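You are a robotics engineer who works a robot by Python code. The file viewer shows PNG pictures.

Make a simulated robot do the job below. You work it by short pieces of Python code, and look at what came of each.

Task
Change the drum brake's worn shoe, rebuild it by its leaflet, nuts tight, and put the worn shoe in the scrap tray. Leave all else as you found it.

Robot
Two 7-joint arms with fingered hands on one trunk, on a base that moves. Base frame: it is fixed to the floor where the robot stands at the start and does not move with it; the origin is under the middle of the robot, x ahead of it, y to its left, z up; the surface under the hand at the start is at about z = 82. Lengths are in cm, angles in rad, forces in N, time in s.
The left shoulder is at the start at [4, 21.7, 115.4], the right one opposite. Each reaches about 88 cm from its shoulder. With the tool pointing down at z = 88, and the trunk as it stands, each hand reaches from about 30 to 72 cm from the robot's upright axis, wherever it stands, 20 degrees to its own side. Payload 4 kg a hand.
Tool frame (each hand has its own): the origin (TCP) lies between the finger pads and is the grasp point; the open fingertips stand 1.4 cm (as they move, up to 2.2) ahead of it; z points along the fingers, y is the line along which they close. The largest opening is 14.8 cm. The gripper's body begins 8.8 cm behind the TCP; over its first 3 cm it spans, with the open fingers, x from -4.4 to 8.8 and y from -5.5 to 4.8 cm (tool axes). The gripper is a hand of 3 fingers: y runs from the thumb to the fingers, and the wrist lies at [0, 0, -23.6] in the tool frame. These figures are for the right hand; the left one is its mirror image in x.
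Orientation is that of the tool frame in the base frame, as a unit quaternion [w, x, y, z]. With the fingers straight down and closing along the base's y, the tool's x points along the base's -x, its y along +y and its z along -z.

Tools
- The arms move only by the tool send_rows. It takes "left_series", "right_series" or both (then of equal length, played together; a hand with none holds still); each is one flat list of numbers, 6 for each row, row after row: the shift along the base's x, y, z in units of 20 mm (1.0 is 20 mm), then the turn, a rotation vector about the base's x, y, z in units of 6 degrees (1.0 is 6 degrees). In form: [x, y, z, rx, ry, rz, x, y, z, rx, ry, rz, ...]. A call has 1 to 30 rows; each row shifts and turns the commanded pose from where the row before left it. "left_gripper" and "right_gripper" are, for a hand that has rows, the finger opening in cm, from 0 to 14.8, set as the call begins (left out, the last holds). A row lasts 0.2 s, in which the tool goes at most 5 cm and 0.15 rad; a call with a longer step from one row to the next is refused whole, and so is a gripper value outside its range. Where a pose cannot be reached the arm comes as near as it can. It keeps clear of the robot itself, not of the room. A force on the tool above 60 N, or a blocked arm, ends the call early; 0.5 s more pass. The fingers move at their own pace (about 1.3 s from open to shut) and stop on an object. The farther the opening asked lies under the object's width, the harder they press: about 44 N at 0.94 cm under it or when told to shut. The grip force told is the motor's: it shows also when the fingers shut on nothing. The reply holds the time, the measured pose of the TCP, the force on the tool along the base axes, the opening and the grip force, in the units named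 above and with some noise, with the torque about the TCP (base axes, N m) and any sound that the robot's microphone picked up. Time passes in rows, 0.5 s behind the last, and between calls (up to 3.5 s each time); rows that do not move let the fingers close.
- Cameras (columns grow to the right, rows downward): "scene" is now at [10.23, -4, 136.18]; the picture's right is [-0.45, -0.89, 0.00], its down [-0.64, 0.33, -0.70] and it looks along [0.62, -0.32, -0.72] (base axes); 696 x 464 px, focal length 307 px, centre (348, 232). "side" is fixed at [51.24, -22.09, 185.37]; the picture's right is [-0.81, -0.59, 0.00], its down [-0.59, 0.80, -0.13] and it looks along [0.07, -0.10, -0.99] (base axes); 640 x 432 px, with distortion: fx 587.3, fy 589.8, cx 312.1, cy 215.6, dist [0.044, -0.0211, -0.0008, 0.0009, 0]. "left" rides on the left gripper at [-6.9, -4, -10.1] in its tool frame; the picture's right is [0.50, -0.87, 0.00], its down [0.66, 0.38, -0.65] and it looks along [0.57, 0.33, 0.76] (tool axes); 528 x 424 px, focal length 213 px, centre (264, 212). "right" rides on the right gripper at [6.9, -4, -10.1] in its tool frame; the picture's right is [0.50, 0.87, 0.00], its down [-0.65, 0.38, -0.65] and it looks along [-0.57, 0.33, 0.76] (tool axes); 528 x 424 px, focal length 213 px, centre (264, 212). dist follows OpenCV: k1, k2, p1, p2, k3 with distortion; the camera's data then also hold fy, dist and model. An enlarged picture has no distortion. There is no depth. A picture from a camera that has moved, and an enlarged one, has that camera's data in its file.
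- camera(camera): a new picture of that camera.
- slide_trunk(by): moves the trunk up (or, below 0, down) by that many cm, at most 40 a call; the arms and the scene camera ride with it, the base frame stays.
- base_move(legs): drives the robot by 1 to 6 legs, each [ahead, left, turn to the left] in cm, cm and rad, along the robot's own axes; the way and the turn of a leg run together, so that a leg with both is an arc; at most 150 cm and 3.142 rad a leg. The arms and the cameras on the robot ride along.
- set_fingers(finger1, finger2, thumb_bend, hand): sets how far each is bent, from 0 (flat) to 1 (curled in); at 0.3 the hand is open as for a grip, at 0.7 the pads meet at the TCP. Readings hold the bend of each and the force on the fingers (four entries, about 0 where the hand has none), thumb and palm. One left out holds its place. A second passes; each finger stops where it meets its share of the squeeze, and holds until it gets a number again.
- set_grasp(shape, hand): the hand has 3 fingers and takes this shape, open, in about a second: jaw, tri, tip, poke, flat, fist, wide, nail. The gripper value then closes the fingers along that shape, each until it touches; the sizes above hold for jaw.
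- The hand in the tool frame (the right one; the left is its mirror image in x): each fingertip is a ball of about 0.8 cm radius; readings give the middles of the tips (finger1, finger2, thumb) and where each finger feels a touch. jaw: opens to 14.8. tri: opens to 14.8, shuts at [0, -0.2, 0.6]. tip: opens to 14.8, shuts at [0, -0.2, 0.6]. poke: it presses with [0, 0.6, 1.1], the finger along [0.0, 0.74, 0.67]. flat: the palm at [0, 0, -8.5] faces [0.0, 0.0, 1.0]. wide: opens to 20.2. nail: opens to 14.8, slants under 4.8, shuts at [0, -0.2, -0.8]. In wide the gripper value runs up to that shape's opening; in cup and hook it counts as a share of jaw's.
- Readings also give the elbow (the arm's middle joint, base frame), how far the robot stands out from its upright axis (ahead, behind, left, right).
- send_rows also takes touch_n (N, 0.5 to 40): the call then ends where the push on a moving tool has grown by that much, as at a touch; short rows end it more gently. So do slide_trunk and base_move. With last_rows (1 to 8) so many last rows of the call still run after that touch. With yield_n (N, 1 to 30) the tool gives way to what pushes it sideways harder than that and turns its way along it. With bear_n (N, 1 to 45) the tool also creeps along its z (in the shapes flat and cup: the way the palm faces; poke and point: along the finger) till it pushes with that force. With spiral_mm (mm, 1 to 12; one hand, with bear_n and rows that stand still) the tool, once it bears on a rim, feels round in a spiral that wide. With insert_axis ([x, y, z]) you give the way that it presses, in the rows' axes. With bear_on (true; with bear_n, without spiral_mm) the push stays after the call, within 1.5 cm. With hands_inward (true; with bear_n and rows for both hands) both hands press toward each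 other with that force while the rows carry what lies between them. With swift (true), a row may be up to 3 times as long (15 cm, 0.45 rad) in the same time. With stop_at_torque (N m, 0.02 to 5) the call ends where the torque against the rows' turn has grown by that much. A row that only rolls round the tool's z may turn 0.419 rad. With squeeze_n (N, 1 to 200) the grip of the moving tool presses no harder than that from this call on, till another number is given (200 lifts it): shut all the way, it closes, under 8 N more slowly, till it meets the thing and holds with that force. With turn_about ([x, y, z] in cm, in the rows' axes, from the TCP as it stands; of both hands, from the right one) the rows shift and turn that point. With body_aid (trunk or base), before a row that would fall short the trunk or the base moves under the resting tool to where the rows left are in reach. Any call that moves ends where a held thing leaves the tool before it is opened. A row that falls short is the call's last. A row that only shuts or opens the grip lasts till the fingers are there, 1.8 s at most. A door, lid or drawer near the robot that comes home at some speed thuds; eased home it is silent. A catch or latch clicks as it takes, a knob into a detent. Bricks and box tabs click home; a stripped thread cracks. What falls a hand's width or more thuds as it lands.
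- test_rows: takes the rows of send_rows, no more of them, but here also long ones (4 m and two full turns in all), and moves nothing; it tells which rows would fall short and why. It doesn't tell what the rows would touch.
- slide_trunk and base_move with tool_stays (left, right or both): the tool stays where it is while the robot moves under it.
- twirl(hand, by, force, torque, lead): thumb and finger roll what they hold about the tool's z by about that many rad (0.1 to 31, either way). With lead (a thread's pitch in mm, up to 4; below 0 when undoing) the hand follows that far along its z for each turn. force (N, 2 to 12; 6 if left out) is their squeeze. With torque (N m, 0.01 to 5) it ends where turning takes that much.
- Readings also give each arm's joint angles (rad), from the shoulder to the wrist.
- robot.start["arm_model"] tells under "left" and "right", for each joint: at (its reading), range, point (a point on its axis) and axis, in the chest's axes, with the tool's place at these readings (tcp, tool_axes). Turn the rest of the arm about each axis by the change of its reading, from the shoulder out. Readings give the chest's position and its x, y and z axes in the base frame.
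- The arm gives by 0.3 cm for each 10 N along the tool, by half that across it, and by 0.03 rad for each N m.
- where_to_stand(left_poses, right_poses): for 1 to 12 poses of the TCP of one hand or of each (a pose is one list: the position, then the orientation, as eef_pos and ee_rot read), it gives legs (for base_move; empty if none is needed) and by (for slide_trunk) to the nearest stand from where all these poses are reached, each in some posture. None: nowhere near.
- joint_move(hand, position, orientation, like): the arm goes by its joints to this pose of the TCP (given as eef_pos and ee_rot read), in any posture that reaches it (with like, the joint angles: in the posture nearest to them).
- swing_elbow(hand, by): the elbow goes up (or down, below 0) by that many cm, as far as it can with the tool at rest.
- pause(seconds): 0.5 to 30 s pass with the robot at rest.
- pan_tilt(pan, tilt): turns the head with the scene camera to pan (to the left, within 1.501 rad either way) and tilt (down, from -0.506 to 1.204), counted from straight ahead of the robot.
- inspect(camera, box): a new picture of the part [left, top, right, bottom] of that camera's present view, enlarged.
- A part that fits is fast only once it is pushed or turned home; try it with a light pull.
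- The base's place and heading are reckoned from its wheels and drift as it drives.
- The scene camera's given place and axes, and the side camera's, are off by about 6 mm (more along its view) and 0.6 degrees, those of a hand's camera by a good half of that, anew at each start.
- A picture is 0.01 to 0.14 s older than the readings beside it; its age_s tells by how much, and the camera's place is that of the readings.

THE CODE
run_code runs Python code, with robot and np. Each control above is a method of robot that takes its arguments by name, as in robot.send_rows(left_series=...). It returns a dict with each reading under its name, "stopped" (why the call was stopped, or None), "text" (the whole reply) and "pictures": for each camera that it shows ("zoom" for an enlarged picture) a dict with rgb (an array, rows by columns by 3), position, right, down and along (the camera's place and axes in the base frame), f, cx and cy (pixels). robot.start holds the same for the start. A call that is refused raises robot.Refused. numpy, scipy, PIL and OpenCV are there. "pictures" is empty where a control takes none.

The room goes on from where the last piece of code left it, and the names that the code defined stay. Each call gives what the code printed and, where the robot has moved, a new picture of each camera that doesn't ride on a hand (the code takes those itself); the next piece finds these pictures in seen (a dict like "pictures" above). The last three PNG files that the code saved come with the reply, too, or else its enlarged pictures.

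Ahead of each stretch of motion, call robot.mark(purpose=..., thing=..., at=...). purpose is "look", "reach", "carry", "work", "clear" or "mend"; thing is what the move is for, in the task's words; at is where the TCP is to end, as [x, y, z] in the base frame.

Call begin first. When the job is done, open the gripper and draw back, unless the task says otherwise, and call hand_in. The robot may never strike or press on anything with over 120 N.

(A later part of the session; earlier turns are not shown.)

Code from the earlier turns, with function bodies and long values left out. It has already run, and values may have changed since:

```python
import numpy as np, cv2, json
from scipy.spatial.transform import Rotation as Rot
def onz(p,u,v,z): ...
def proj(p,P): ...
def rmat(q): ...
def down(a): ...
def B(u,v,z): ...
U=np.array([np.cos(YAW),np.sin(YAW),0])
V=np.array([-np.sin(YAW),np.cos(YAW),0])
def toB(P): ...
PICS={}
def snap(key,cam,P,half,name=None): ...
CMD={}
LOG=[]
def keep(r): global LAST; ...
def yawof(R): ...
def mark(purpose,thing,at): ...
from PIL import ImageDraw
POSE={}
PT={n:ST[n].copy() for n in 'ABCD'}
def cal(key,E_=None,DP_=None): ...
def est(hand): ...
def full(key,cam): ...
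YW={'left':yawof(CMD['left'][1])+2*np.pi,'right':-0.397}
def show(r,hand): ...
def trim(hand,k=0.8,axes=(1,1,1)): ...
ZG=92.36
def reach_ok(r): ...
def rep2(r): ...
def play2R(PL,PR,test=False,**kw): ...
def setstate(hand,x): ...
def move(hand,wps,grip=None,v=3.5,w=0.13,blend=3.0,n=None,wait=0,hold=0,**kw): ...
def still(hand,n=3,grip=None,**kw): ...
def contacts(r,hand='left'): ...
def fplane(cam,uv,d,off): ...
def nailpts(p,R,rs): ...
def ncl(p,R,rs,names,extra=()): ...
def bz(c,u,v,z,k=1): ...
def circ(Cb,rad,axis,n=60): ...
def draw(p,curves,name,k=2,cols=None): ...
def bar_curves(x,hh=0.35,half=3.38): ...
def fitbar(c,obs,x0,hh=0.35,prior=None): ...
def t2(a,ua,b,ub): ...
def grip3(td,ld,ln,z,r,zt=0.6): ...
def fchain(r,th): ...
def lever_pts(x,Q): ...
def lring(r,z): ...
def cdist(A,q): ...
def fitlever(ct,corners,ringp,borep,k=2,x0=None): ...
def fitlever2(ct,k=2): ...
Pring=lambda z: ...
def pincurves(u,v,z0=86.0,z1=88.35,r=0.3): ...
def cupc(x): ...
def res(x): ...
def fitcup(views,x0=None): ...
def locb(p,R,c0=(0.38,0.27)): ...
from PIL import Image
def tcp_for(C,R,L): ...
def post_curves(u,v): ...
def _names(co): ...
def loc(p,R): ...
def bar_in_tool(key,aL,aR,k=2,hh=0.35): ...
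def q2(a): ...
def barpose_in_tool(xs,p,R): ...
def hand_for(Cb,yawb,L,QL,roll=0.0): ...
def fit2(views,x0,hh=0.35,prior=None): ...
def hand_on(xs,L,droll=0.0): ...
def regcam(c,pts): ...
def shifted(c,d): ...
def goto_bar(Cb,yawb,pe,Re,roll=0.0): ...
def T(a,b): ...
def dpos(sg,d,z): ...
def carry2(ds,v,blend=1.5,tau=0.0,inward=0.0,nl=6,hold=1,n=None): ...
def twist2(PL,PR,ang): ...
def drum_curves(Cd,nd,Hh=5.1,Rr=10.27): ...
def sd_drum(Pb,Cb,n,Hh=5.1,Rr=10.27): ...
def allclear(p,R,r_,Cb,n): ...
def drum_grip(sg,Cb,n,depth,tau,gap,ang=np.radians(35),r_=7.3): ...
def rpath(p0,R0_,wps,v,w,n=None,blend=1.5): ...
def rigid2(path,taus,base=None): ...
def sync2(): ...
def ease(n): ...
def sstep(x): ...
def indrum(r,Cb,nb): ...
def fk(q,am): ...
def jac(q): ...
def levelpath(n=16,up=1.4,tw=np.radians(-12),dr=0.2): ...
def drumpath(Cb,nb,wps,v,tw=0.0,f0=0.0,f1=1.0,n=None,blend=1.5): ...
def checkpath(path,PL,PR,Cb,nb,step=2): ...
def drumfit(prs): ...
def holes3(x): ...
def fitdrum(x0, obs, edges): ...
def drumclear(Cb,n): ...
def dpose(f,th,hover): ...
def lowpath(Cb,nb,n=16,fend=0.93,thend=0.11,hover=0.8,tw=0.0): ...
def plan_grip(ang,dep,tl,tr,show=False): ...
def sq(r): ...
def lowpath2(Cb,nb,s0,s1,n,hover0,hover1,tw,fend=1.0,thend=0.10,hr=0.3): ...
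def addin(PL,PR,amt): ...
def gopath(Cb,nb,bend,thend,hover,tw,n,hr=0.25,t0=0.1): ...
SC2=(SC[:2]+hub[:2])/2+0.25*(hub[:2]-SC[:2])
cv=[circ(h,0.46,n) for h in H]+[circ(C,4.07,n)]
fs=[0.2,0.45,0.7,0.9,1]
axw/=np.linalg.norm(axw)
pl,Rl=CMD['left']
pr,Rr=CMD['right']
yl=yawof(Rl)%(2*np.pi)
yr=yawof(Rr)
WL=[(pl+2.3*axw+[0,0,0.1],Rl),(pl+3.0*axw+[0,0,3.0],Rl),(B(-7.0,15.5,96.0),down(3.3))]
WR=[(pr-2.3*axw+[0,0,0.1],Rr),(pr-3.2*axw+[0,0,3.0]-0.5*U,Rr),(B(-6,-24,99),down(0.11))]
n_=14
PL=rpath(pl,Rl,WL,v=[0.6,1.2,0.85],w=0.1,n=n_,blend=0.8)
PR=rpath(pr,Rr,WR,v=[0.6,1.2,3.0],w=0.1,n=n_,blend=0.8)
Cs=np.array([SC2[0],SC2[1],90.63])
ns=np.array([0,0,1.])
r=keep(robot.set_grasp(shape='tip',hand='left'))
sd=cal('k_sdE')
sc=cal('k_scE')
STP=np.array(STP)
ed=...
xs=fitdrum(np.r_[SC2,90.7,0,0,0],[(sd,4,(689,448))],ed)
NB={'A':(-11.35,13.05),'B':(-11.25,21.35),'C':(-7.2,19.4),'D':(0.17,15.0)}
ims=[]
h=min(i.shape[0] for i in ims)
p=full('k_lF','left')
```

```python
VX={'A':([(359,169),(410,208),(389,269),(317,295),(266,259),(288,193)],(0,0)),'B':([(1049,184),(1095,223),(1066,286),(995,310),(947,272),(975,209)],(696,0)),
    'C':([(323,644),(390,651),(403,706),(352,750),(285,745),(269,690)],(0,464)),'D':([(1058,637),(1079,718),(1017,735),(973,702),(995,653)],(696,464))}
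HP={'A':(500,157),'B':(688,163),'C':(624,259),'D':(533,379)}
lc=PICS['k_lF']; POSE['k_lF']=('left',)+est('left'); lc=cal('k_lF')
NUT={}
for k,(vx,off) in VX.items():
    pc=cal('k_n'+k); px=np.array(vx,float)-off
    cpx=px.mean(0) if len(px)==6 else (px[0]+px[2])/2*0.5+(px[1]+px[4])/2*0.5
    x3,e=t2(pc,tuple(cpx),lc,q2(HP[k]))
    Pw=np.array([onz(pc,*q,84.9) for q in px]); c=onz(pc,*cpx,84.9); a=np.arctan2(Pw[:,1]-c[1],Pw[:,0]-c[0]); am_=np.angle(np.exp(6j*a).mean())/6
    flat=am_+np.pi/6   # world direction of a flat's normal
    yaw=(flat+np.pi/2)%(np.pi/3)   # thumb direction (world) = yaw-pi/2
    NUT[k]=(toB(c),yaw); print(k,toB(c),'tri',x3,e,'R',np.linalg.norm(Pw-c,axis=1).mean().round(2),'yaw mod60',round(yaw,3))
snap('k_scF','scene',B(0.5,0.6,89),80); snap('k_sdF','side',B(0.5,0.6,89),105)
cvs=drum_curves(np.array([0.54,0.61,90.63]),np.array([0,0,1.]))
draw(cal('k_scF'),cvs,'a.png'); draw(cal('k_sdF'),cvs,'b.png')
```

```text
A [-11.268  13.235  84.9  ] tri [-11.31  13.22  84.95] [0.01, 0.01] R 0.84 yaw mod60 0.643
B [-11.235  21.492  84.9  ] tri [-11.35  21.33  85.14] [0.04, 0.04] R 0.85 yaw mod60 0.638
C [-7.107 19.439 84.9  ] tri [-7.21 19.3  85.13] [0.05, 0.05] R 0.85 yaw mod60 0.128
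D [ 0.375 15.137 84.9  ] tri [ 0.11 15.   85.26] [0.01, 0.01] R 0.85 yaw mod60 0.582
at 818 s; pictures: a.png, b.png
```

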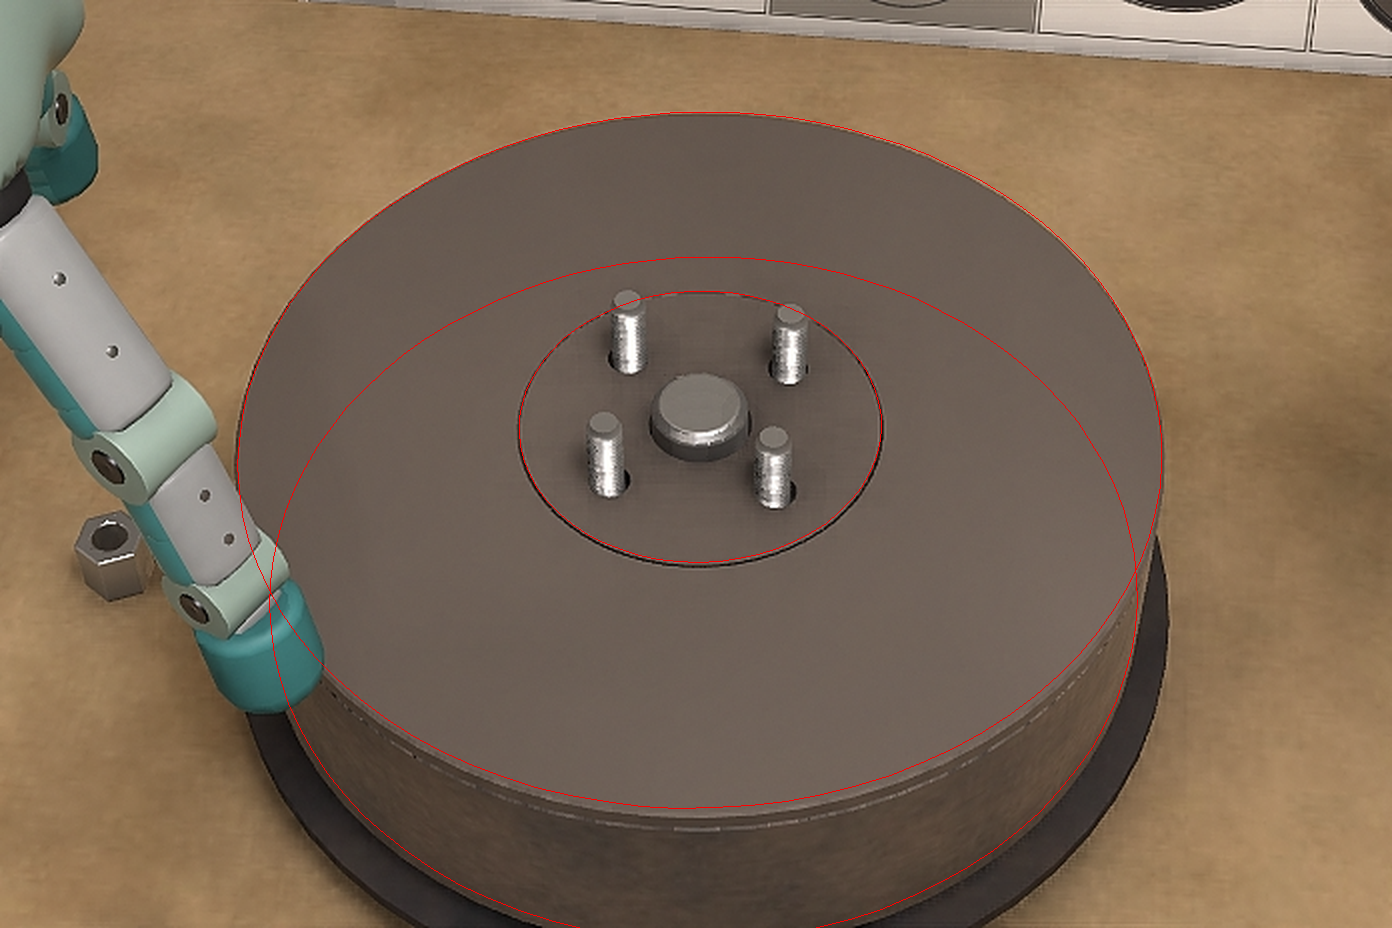

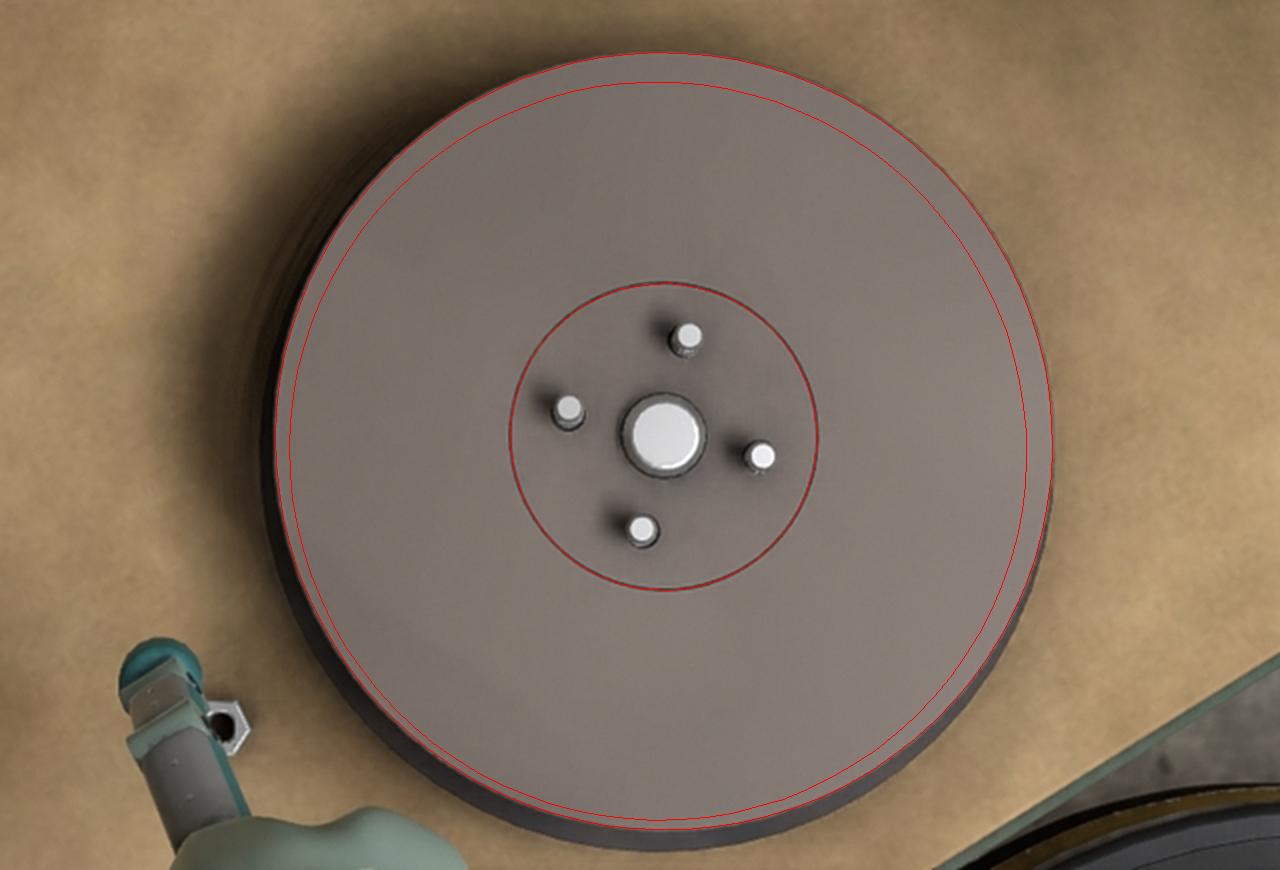

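```python
NUT={'A':((-11.33,13.19),0.643),'B':((-11.31,21.38),0.638),'C':((-7.18,19.35),0.128),'D':((0.22,15.05),0.582)}
Cs=np.array([0.54,0.61,90.5]); BC=np.array([0.54,0.61,0])
for k,((u,v),y0) in NUT.items():
    for m in (2,3):
        y=y0+m*np.pi/3; a=allclear(B(u,v,84.95),down(y),2.05,Cs,ns); print(k,round(y,3),a['drum'],a['board'],a['brake'])
for i,r in enumerate(LOG[:72]):
    if r.get('left_shape')=='tip': print(i,r['time_s'],toB(np.array(r['left_eef_pos'])).round(2),'yaw',round(yawof(rmat(r['left_ee_rot'])),2),'w',r['left_grip_width'],'gf',r['left_gripper_force'],'F',r['left_force'],'Tz',r['left_wrist_torque'][2],'ff',r['left_finger forces'][:3] ,r['left_finger forces'][4],(r['stopped'] or '')[:50])
```

```text
A 2.737 [6.92, 1.58, 7.81] 0.17 ('plate', 2.68, 1)
A 3.785 [3.14, 5.69, 8.27] 0.17 ('plate', 3.59, 0)
B 2.732 [13.01, 8.71, 14.66] 0.17 ('plate', 9.12, 1)
B 3.78 [8.81, 12.93, 14.69] 0.17 ('plate', 9.2, 0)
C 2.222 [10.13, 4.35, 10.55] 0.17 ('plate', 5.2, 1)
C 3.27 [6.68, 7.84, 11.28] 0.17 ('plate', 6.75, 0)
D 2.676 [2.14, 1.18, 5.5] 0.17 ('plate', 1.43, 1)
D 3.724 [-1.48, 4.44, 4.76] 0.17 ('rimL', 0.17, 0)
2 8.6 [ 1.72  2.02 96.36] yaw -0.39 w 14.24 gf 0.0 F [0.1, 1.4, 1.1] Tz 0.0 ff [0.0, 0.1, 0.0] 0.1 
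3 10.7 [ 1.77  2.02 95.5 ] yaw -0.39 w 2.87 gf 15.6 F [0.1, 0.6, 0.6] Tz 0.0 ff [0.1, 0.1, 0.1] 0.1 
4 12.2 [ 2.13  1.97 93.58] yaw -0.4 w 2.0 gf 0.0 F [0.3, 0.3, 0.2] Tz 0.03 ff [0.0, 0.0, 0.1] 0.0 
5 14.1 [ 2.15  1.98 92.39] yaw -0.4 w 2.0 gf 0.0 F [0.0, -0.1, 0.5] Tz -0.01 ff [0.0, 0.1, 0.1] 0.0 
6 15.5 [ 2.17  1.95 92.46] yaw -0.4 w 1.15 gf 10.8 F [0.9, 0.2, 0.2] Tz -0.01 ff [9.9, 9.5, 0.0] 9.0 
7 17.4 [ 2.18  1.92 92.46] yaw 0.09 w 1.21 gf 20.7 F [0.6, 0.7, -0.6] Tz 0.0 ff [19.5, 19.2, 0.0] 18.1 
8 19.7 [ 2.17  1.96 92.46] yaw -3.03 w 1.2 gf 10.1 F [2.9, -0.4, 0.6] Tz -0.02 ff [9.4, 10.4, 0.1] 8.8 
9 23.8 [ 2.13  1.94 92.68] yaw -1.98 w 2.14 gf 0.1 F [-1.1, -0.3, -0.2] Tz -0.03 ff [0.0, 0.0, 0.0] 0.0 
10 28.1 [ 2.23  1.88 93.06] yaw -3.02 w 0.89 gf 9.9 F [0.5, -1.8, 3.2] Tz -0.02 ff [8.7, 6.7, 0.0] 8.5 
11 32.4 [ 2.23  2.04 92.46] yaw -1.98 w 2.05 gf 0.1 F [0.4, -0.8, 0.0] Tz 0.0 ff [0.1, 0.0, 0.0] 0.0 
12 36.7 [ 2.21  1.88 92.7 ] yaw -3.03 w 1.1 gf 9.7 F [-0.2, -0.8, -2.3] Tz -0.02 ff [9.2, 8.8, 0.0] 8.4 
13 40.9 [ 2.27  1.94 92.25] yaw -1.98 w 2.07 gf 0.0 F [0.8, -0.7, -0.8] Tz 0.0 ff [0.0, 0.1, 0.0] 1.0 
14 45.2 [ 2.07  2.03 92.58] yaw -3.03 w 1.01 gf 7.1 F [-0.6, 0.2, -0.5] Tz -0.01 ff [7.1, 7.3, 0.1] 7.4 
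15 46.2 [ 2.12  1.92 93.02] yaw -3.03 w 1.04 gf 6.7 F [0.4, -0.1, -0.2] Tz 0.04 ff [6.9, 6.6, 0.0] 7.3 
16 47.8 [ 2.28  1.91 95.14] yaw -3.03 w 1.12 gf 7.2 F [0.1, -0.3, -0.6] Tz 0.04 ff [7.2, 6.9, 0.1] 7.1 
17 53.1 [-11.24  21.37  86.15] yaw 0.63 w 0.98 gf 7.4 F [-0.5, 0.2, 0.2] Tz 0.02 ff [6.4, 6.4, 0.0] 6.9 
18 55.5 [-11.2   21.34  84.92] yaw 0.63 w 1.06 gf 7.7 F [0.0, -0.2, -0.2] Tz -0.04 ff [7.5, 7.7, 0.0] 7.7 stopped in row 10 (left hand): the force on the to
19 57.4 [-11.23  21.28  87.47] yaw 0.63 w 2.14 gf 0.1 F [0.1, 0.2, 0.0] Tz 0.02 ff [0.1, 0.0, 0.0] 0.1 
20 60.8 [-1.34  2.08 93.72] yaw -0.41 w 2.14 gf 0.1 F [-0.5, -0.4, 0.5] Tz 0.02 ff [0.0, 0.1, 0.0] 0.1 
21 62.2 [-1.39  2.05 92.48] yaw -0.41 w 2.14 gf 0.1 F [-0.4, 0.8, -0.1] Tz 0.02 ff [0.0, 0.0, 0.1] 0.1 
22 64.1 [-1.37  1.95 92.24] yaw -0.37 w 1.02 gf 21.1 F [0.1, -1.3, -0.7] Tz -0.02 ff [19.5, 18.6, 0.0] 20.7 
23 65.0 [-1.34  1.95 92.24] yaw -0.32 w 1.02 gf 20.8 F [-0.5, -0.5, 0.0] Tz -0.02 ff [18.6, 19.7, 0.1] 20.6 
24 67.6 [-1.49  1.98 92.39] yaw -2.72 w 0.98 gf 9.6 F [-3.0, 0.2, -1.4] Tz 0.01 ff [8.8, 8.7, 0.0] 12.0 
25 72.8 [-1.25  2.02 92.48] yaw -1.68 w 2.19 gf 0.2 F [-0.7, 0.1, -0.4] Tz 0.02 ff [0.2, 0.0, 0.0] 0.0 
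26 77.2 [-1.46  1.96 92.53] yaw -2.72 w 1.33 gf 9.9 F [-2.0, -1.4, -1.1] Tz -0.01 ff [9.5, 8.1, 0.1] 7.4 
27 81.3 [-1.31  2.02 92.4 ] yaw -1.68 w 2.12 gf 0.1 F [0.1, 0.3, 0.2] Tz 0.02 ff [0.2, 0.0, 0.0] 0.0 
28 85.7 [-1.26  1.94 92.61] yaw -2.72 w 1.18 gf 9.9 F [0.2, -1.7, -1.5] Tz -0.01 ff [8.3, 10.2, 0.1] 8.2 
29 89.8 [-1.31  1.91 92.52] yaw -1.68 w 2.13 gf 0.1 F [0.9, -0.7, 0.9] Tz -0.01 ff [0.0, 0.0, 0.1] 0.0 
30 92.7 [-1.5   2.08 92.66] yaw 0.94 w 1.17 gf 9.8 F [-2.1, 1.2, -4.8] Tz -0.02 ff [8.0, 8.5, 0.0] 7.1 
31 94.2 [-1.41  1.85 93.23] yaw 2.25 w 1.1 gf 10.1 F [-2.0, -0.6, 3.7] Tz 0.0 ff [8.7, 5.7, 0.0] 7.2 
32 97.3 [-1.42  2.06 92.44] yaw 0.16 w 2.13 gf 0.0 F [0.7, 1.1, 1.0] Tz 0.02 ff [0.0, 0.0, 0.0] 1.5 
33 100.3 [-1.45  2.08 92.53] yaw 2.25 w 1.25 gf 10.1 F [-0.4, -0.6, -0.5] Tz 0.0 ff [8.2, 8.4, 0.1] 8.6 
34 102.1 [-1.35  1.91 95.03] yaw 2.25 w 1.3 gf 10.0 F [-0.4, 0.4, 0.2] Tz 0.02 ff [8.7, 8.4, 0.0] 9.2 
35 106.0 [-11.26  17.19  85.48] yaw 0.63 w 1.3 gf 9.7 F [-0.2, 0.2, -0.4] Tz -0.01 ff [8.7, 8.2, 0.0] 9.4 
36 107.7 [-11.36  17.09  84.86] yaw 0.63 w 1.31 gf 10.1 F [-0.4, 0.1, 3.0] Tz -0.03 ff [8.8, 8.4, 0.0] 9.4 stopped in row 6 (left hand): the force on the too
37 109.5 [-11.3   17.02  87.4 ] yaw 0.63 w 1.94 gf 0.1 F [0.0, -0.9, 0.2] Tz -0.01 ff [0.0, 0.1, 0.1] 0.0 
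38 114.3 [ 2.32 -1.82 93.84] yaw -1.45 w 2.36 gf 0.1 F [0.1, -0.9, 0.1] Tz 0.01 ff [0.0, 0.0, 0.1] 0.0 
39 115.7 [ 2.15 -1.72 92.6 ] yaw -1.45 w 2.36 gf 0.0 F [-0.1, -0.7, 0.6] Tz -0.02 ff [0.1, 0.0, 0.0] 0.0 
40 119.8 [ 2.22 -1.79 92.81] yaw -2.72 w 1.12 gf 12.2 F [-1.6, -2.3, 4.6] Tz -0.03 ff [9.1, 8.4, 0.0] 9.1 
41 124.3 [ 2.27 -1.75 92.7 ] yaw -1.68 w 2.11 gf 0.1 F [0.0, 0.4, -0.3] Tz -0.01 ff [0.0, 0.0, 0.1] 0.0 
42 128.6 [ 2.17 -1.87 93.11] yaw -2.73 w 0.85 gf 11.7 F [-1.3, -0.8, 5.4] Tz -0.03 ff [9.5, 9.0, 0.0] 10.4 
43 133.1 [ 2.2  -1.75 92.73] yaw -1.68 w 2.04 gf 0.0 F [0.0, -0.7, -0.9] Tz -0.05 ff [0.1, 0.0, 0.1] 0.0 
44 137.4 [ 2.17 -1.82 93.14] yaw -2.73 w 0.88 gf 11.8 F [0.8, -0.9, 4.7] Tz -0.05 ff [9.3, 9.6, 0.0] 11.7 
45 141.7 [ 2.27 -1.67 92.97] yaw -1.68 w 2.1 gf 0.2 F [-0.1, 0.4, 0.6] Tz -0.01 ff [0.1, 0.0, 0.0] 0.1 
46 146.0 [ 2.22 -1.82 93.23] yaw 3.04 w 0.98 gf 11.7 F [1.6, -0.9, 2.2] Tz 0.0 ff [8.8, 9.5, 0.0] 8.8 
47 149.9 [ 2.24 -1.7  92.58] yaw -1.68 w 2.14 gf 0.1 F [0.4, 1.2, 0.2] Tz -0.04 ff [0.0, 0.0, 0.0] 0.0 
48 150.9 [ 2.39 -1.73 92.54] yaw -2.2 w 2.14 gf 0.1 F [0.8, -0.1, -0.4] Tz 0.01 ff [0.0, 0.0, 0.1] 0.0 
49 155.2 [ 2.23 -1.77 92.83] yaw -2.72 w 1.11 gf 11.9 F [1.0, -0.5, -0.5] Tz 0.01 ff [10.6, 10.6, 0.0] 11.3 
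50 157.0 [ 2.21 -1.81 95.22] yaw -2.73 w 1.14 gf 11.9 F [0.3, 0.2, -1.5] Tz 0.0 ff [11.2, 10.8, 0.1] 11.7 
51 160.9 [-11.38  12.95  85.77] yaw 1.68 w 1.15 gf 12.5 F [0.3, -0.2, 0.2] Tz 0.02 ff [11.2, 10.4, 0.1] 12.1 
52 162.9 [-11.41  12.98  84.91] yaw 1.68 w 1.17 gf 12.3 F [0.2, 0.3, 1.5] Tz 0.01 ff [11.7, 10.8, 0.0] 12.6 stopped in row 7 (left hand): the force on the too
53 164.8 [-11.37  12.92  87.47] yaw 1.68 w 1.94 gf 0.1 F [-1.3, 0.2, 0.1] Tz 0.01 ff [0.0, 0.0, 0.0] 0.0 
54 170.2 [-1.58 -1.7  93.6 ] yaw -1.46 w 2.31 gf 0.0 F [0.4, 0.7, 0.6] Tz -0.01 ff [0.0, 0.0, 0.1] 0.0 
55 171.7 [-1.36 -1.83 92.27] yaw -1.46 w 2.25 gf 0.1 F [0.3, -0.8, 2.1] Tz -0.02 ff [0.1, 1.8, 0.1] 0.0 
56 176.0 [-1.44 -1.68 92.31] yaw -2.72 w 1.28 gf 12.1 F [-2.0, -0.1, 0.2] Tz -0.05 ff [10.4, 9.7, 0.0] 10.0 
57 180.1 [-1.38 -1.67 92.24] yaw -1.68 w 2.1 gf 0.0 F [0.2, -0.4, 0.4] Tz -0.02 ff [0.0, 0.3, 0.1] 0.0 
58 184.4 [-1.39 -1.69 92.4 ] yaw -2.73 w 1.19 gf 11.6 F [-0.6, -1.4, 0.6] Tz -0.04 ff [10.9, 10.0, 0.0] 10.0 
59 188.5 [-1.35 -1.57 92.54] yaw -1.68 w 2.14 gf 0.0 F [-0.7, 0.4, 0.1] Tz -0.01 ff [0.1, 0.0, 0.0] 0.0 
60 193.2 [-1.36 -1.8  92.6 ] yaw -2.73 w 1.16 gf 11.9 F [-1.4, -1.0, -1.0] Tz -0.02 ff [9.8, 9.8, 0.0] 10.8 
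61 197.3 [-1.35 -1.76 92.65] yaw -1.68 w 2.2 gf 0.1 F [0.3, 0.3, -0.1] Tz 0.01 ff [0.0, 0.0, 0.1] 0.0 
62 201.6 [-1.34 -1.74 92.79] yaw 3.03 w 1.27 gf 8.9 F [-1.5, -0.8, -0.3] Tz 0.02 ff [8.9, 7.1, 0.1] 6.3 
63 203.8 [-1.36 -1.74 95.16] yaw 3.03 w 1.26 gf 8.4 F [-0.4, 0.7, -0.7] Tz 0.0 ff [8.2, 7.3, 0.0] 6.6 
64 208.3 [-7.2  19.4  85.62] yaw 1.18 w 1.27 gf 8.5 F [-0.3, -0.8, -0.1] Tz 0.0 ff [9.0, 6.8, 0.0] 6.8 
65 209.9 [-7.15 19.41 85.07] yaw 1.18 w 1.36 gf 9.5 F [-0.2, -0.1, 0.6] Tz 0.01 ff [10.2, 8.4, 0.0] 7.9 stopped in row 5 (left hand): the force on the too
66 211.8 [-7.38 19.29 88.3 ] yaw 1.18 w 1.94 gf 0.0 F [-1.0, -0.1, -0.6] Tz 0.02 ff [0.1, 0.0, 0.1] 0.0 
67 216.1 [-6.67 19.03 94.58] yaw 1.88 w 1.88 gf 0.1 F [0.1, -0.1, 0.0] Tz -0.01 ff [0.1, 0.0, 0.0] 0.1 
68 219.8 [-6.67 19.02 94.58] yaw 1.88 w 1.88 gf 0.0 F [0.9, -0.1, -0.9] Tz 0.01 ff [0.0, 0.0, 0.0] 0.0 
69 224.8 [-6.67 19.02 94.53] yaw 1.88 w 1.88 gf 0.1 F [-0.3, -0.2, -1.1] Tz -0.01 ff [0.0, 0.0, 0.0] 0.0 
70 228.1 [-6.57 18.92 94.64] yaw 1.88 w 1.88 gf 0.1 F [0.1, -0.6, -0.1] Tz -0.02 ff [0.1, 0.0, 0.0] 0.1 
71 230.9 [ 0.53 13.8  89.8 ] yaw 2.75 w 12.75 gf 0.1 F [0.3, 0.1, -0.1] Tz 0.01 ff [0.1, 0.0, 0.0] 0.0
at 818 s; pictures: none, as the robot has not moved
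```

```python
STUD={'FL':STP[0],'NL':STP[1],'NR':STP[2],'FR':STP[3]}
YS=3.62
def pick_nut(k,yaw,via=()):
    (u,v),_=NUT[k]; t=B(u,v,84.93)
    mark('reach','nut',t)
    wps=list(via)+[(t+[0,0,5.5],yaw,(0,0)),(t+[0,0,1.5],yaw,(0,0))]
    r=move('left',wps,grip=2.6,v=[3.0]*len(via)+[1.6 if not via else 3.0,1.2],w=0.14,blend=1.5,quiet=True)
    p,R=est('left'); d=trim('left'); print('above',toB(p),'tilt',R[:2,2].round(3),'w',r['left_grip_width'])
    r=move('left',[(t,None)],v=0.45,touch_n=3)
    if r['stopped']: return r
    r=still('left',1,grip=0,squeeze_n=10)
    return r
r=pick_nut('C',3.27)
contacts(r)
snap('k_c1','left',B(-7.18,19.35,84.5),60,'a.png'); snap('k_c2','scene',B(-7.18,19.35,84.8),22,'b.png')
```

```text
above [-6.913 18.511 86.662] tilt [ 0.01  -0.015] w 2.63
t=822.6 left pos[52.09 -8.43 85.16] B[-7.087 19.217 85.16 ] yaw -3.017 tilt[ 0.011 -0.015] F[-0.1, 0.1, -0.1] mFNone T[0.0, 0.01, 0.03] w 2.54 gf 0.1  
   tips [[-1.81, 0.96, 0.55], [1.8, 1.0, 0.56], [0.01, -2.22, 0.62]] ff [0.0, 0.0, 0.1, 0.0, 0.0, 0.0] touch None q [1.122, 0.922, -1.199, 2.094, -2.52, 2.084, 2.491]
t=823.9 left pos[52.1  -8.42 85.15] B[-7.081 19.23  85.15 ] yaw -3.017 tilt[ 0.011 -0.015] F[-0.3, -0.7, 0.2] mF[-0.08, -0.05, 0.25] T[0.01, 0.02, -0.01] w 1.1 gf 9.6  
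   tips [[-1.13, 0.67, 0.65], [1.17, 0.6, 0.62], [0.06, -1.36, 0.57]] ff [9.3, 9.3, 0.0, 0.1, 9.0, 0.0] touch [[-0.58, 0.31, 0.57], [0.62, 0.29, 0.57], [0.03, -0.8, 0.53]] q [1.121, 0.922, -1.199, 2.094, -2.52, 2.082, 2.491]
t 823.9 tcp [-7.081 19.23  85.15 ] mF [-0.08, -0.05, 0.25] ff [9.3, 9.3, 0.0, 0.1, 9.0, 0.0] bend [0.68, 0.68, 0.66] w 1.1 
   tip [-7.729 18.086 84.501] touch [-7.426 18.67  84.58 ] dir [0.302 0.584 0.079] below -7
   tip [-5.757 19.272 84.551] touch [-6.39  19.274 84.59 ] dir [-0.632  0.002  0.04 ] below -4
   tip [-7.685 20.439 84.558] touch [-7.438 19.937 84.607] dir [ 0.247 -0.503  0.049] below -5
at 824 s; pictures: scene, side, a.png, b.png
```

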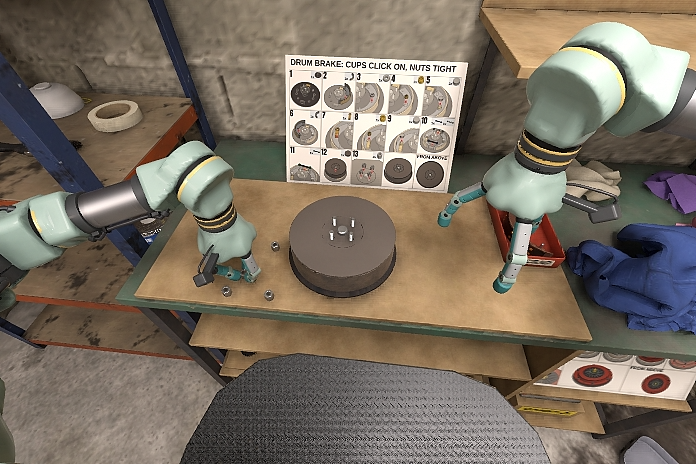

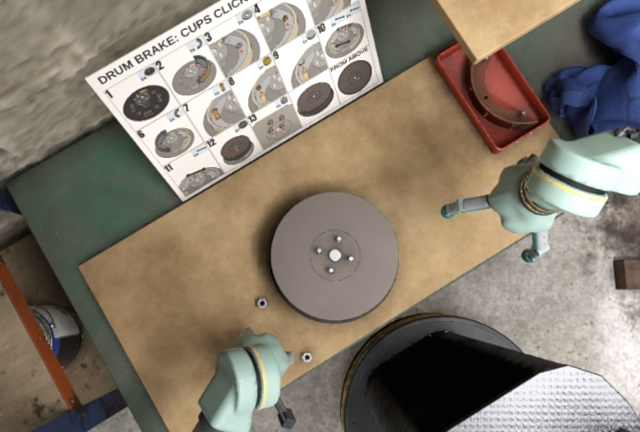

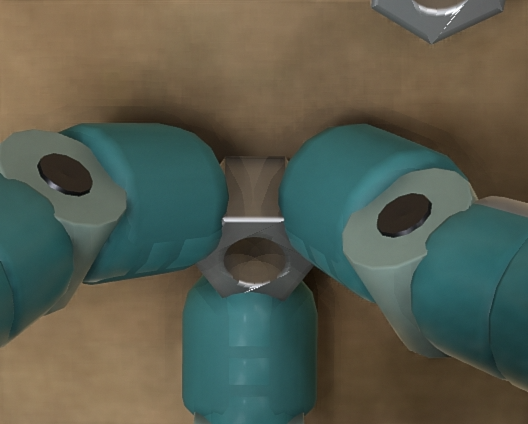

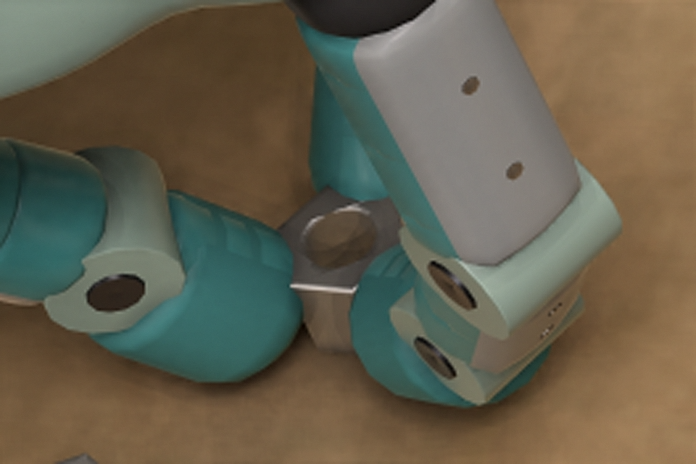

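```python
def resync(h='left'):
    """take the measured pose as the commanded one (free air), so that the next move takes out what is left"""
    p,R=est(h); y=YW[h]+((yawof(R)-YW[h]+np.pi)%(2*np.pi)-np.pi); rv_=Rot.from_matrix(R@down(y).T).as_rotvec()
    setstate(h,np.r_[p,y+rv_[2],rv_[:2]]); return p,R
p,R=resync(); POSE['k_c1']=('left',p,R)
x,e=t2(cal('k_c1'),(254,261),cal('k_c2'),(338,238)); off=R.T@(B(*x)-p); print('nut top',x,e,'in tool',off.round(2))
def carry_nut(s,zt=94.55,yaw=YS,offt=np.zeros(3)):
    p=CMD['left'][0]; t=B(STUD[s][0],STUD[s][1],zt); o=down(yaw)@offt; t=t-np.r_[o[:2],0]
    mark('carry','nut',t)
    d=(t-p); d[2]=0; d/=np.linalg.norm(d)
    r=move('left',[(p+[0,0,2.0],None),(np.r_[p[:2],95.0]+0.5*d,None,(0,0)),(t+[0,0,1.6]-2*d,yaw),(t+[0,0,0.9],yaw),(t,yaw)],v=[0.9,2.6,3.0,1.4,0.6],w=0.14,blend=2.0)
    return r
r=carry_nut('FR',offt=off*0.7)
def look_nut(s,tag):
    p,R=est('left'); c=B(STUD[s][0],STUD[s][1],93.0)
    snap(tag+'l','left',c,48); POSE[tag+'l']=('left',p,R); snap(tag+'s','scene',c,15)
    a=Image.fromarray(PICS[tag+'l']['rgb']); a.resize((a.width*2,a.height*2),Image.LANCZOS).save('a.png')
    a=Image.fromarray(PICS[tag+'s']['rgb']); a.resize((a.width*2,a.height*2),Image.LANCZOS).save('b.png')
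    print('tcp',toB(p),'tilt',R[:2,2].round(3),'stud',STUD[s])
    for k in ('l','s'): print(k,'stud top px',(proj(cal(tag+k),B(*STUD[s]))[0]*2).round())
    return p,R
p,R=look_nut('FR','k_p1')
```

```text
nut top [-7.29 19.28 85.31] [0.03, 0.03] in tool [-0.15 -0.16 -0.21]
t=827.7 left pos[ 53.34 -31.1   94.69] B[ 2.627 -1.305 94.69 ] yaw -2.665 tilt[ 0.003 -0.005] F[0.2, 0.6, -0.2] mFNone T[-0.01, 0.0, -0.02] w 1.1 gf 9.9  
   tips [[-1.13, 0.67, 0.65], [1.17, 0.6, 0.62], [0.06, -1.36, 0.57]] ff [8.7, 9.4, 0.1, 0.0, 9.4, 0.1] touch [[-0.59, 0.33, 0.63], [0.6, 0.29, 0.6], [0.01, -0.82, 0.61]] q [1.426, 0.291, -1.243, 1.566, -2.594, 2.34, 2.801]
tcp [ 2.614 -1.308 94.592] tilt [ 0.004 -0.007] stud [ 2.36 -1.24 92.39]
l stud top px [520. 398.]
s stud top px [710. 552.]
at 828 s; pictures: scene, side, a.png, b.png
```

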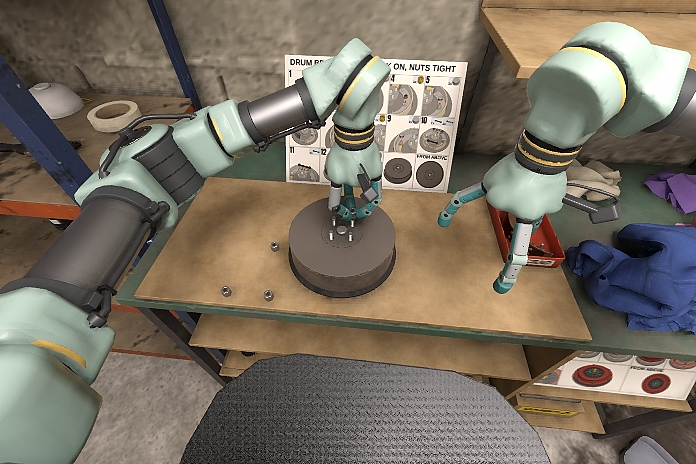

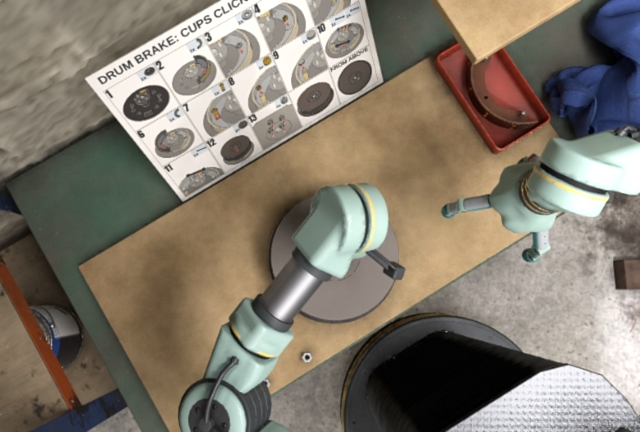

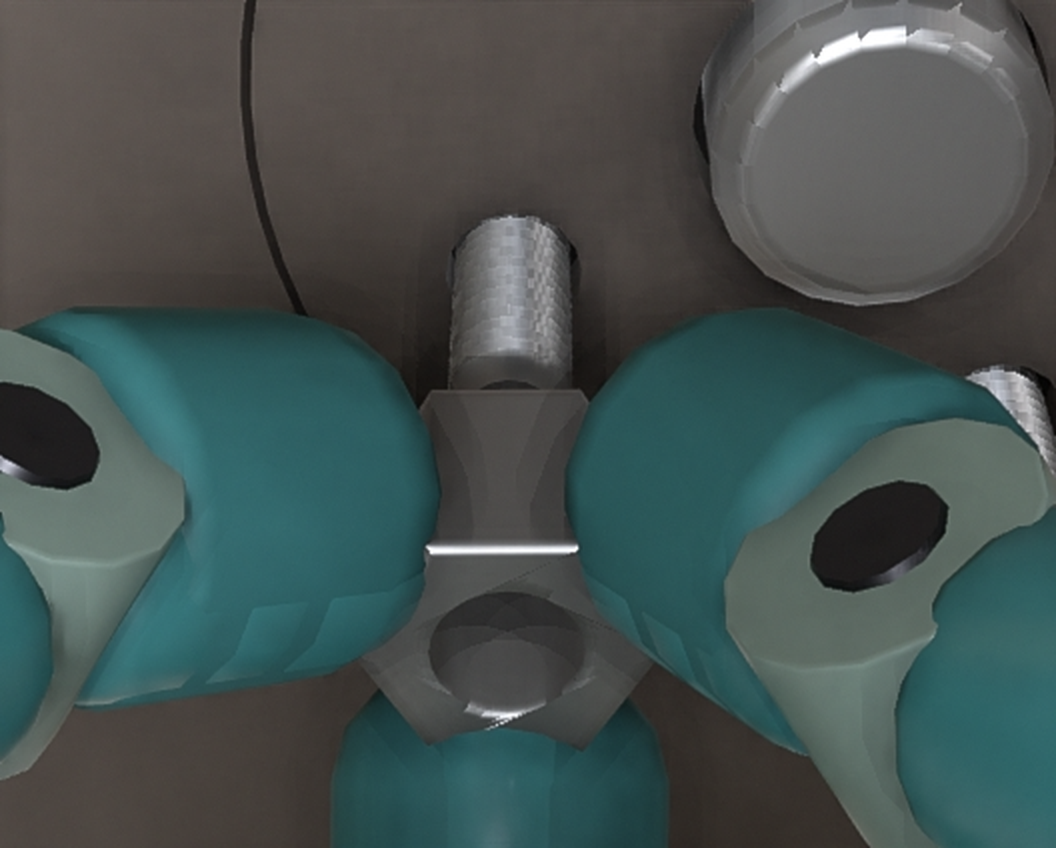

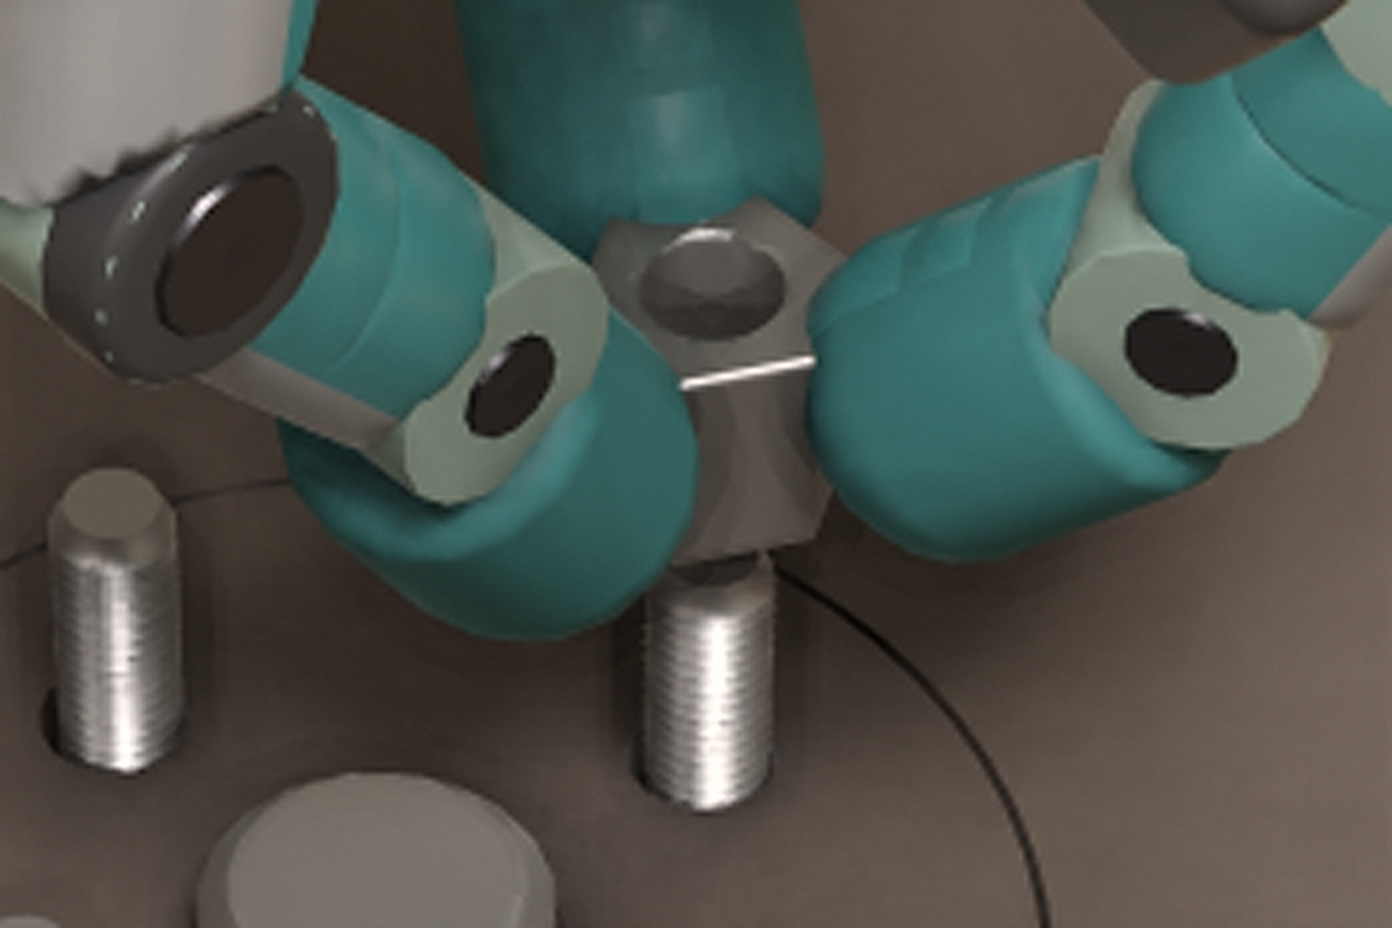

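```python
hl=cal('k_p1l'); hs=cal('k_p1s')
xn,e1=t2(hl,q2((508,654)),hs,q2((712,285))); xs_,e2=t2(hl,q2((511,417)),hs,q2((711,548)))
xb,e3=t2(hl,q2((513,263)),hs,q2((705,762)))
print('nut top',xn,e1,'stud top',xs_,e2,'stud foot',xb,e3,'nut in tool',(R.T@(B(*xn)-p)).round(2))
xe,e=t2(hl,q2((502,549)),hs,q2((748,372))); xf,e_=t2(hl,q2((509,391)),hs,q2((748,552))); print('front edge top',xe,e,'bottom',xf,e_)
for zt in (94.6,94.7,94.8,94.9): print(zt,toB(onz(hs,*q2((712,285)),zt)),toB(onz(hl,*q2((508,654)),zt)))
```

```text
nut top [ 2.79 -1.17 94.29] [0.05, 0.05] stud top [ 2.67 -1.21 92.12] [0.02, 0.02] stud foot [ 2.72 -1.19 90.12] [0.0, 0.0] nut in tool [0.22 0.04 0.3 ]
front edge top [ 2.17 -1.43 94.2 ] [0.05, 0.05] bottom [ 2.08 -1.45 92.75] [0.05, 0.05]
94.6 [ 2.422 -1.229 94.6  ] [ 2.598 -1.207 94.6  ]
94.7 [ 2.321 -1.238 94.7  ] [ 2.52  -1.233 94.7  ]
94.8 [ 2.22  -1.246 94.8  ] [ 2.442 -1.26  94.8  ]
94.9 [ 2.119 -1.255 94.9  ] [ 2.364 -1.287 94.9  ]
at 828 s; pictures: none, as the robot has not moved
```

```python
p0=CMD['left'][0]; c1=p0-0.14*U-0.02*V
mark('carry','nut',c1+[0,0,-2.0])
r=move('left',[(c1+[0,0,-0.3],None),(c1+[0,0,-2.3],None)],v=[0.2,0.3],blend=0.05,touch_n=3)
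contacts(r)
p,R=look_nut('FR','k_p2')
```

```text
t=830.1 left pos[ 53.22 -31.06  92.44] B[ 2.501 -1.313 92.44 ] yaw -2.665 tilt[ 0.003 -0.005] F[1.0, 1.3, 1.7] mFNone T[0.0, -0.03, 0.01] w 1.1 gf 9.6  
   tips [[-1.13, 0.67, 0.65], [1.17, 0.6, 0.62], [0.06, -1.36, 0.57]] ff [8.0, 10.0, 0.0, 0.1, 9.7, 0.0] touch [[-0.54, 0.27, 0.62], [0.65, 0.35, 0.66], [-0.02, -0.94, 0.63]] q [1.382, 0.293, -1.246, 1.574, -2.613, 2.307, 2.82]
t 830.1 tcp [ 2.501 -1.313 92.44 ] mF [1.0, 1.3, 1.7] ff [8.0, 10.0, 0.0, 0.1, 9.7, 0.0] bend [0.68, 0.68, 0.66] w 1.1 
   tip [ 2.279 -2.61  91.794] touch [ 2.358 -1.902 91.821] dir [0.079 0.708 0.028] below -2
   tip [ 3.72  -0.816 91.824] touch [ 3.192 -1.049 91.783] dir [-0.528 -0.233 -0.042] below 4
   tip [ 1.509 -0.386 91.861] touch [ 1.776 -0.72  91.804] dir [ 0.268 -0.334 -0.057] below 8
tcp [ 2.501 -1.291 92.399] tilt [ 0.003 -0.006] stud [ 2.36 -1.24 92.39]
l stud top px [518. 391.]
s stud top px [712. 553.]
at 830 s; pictures: scene, side, a.png, b.png
```

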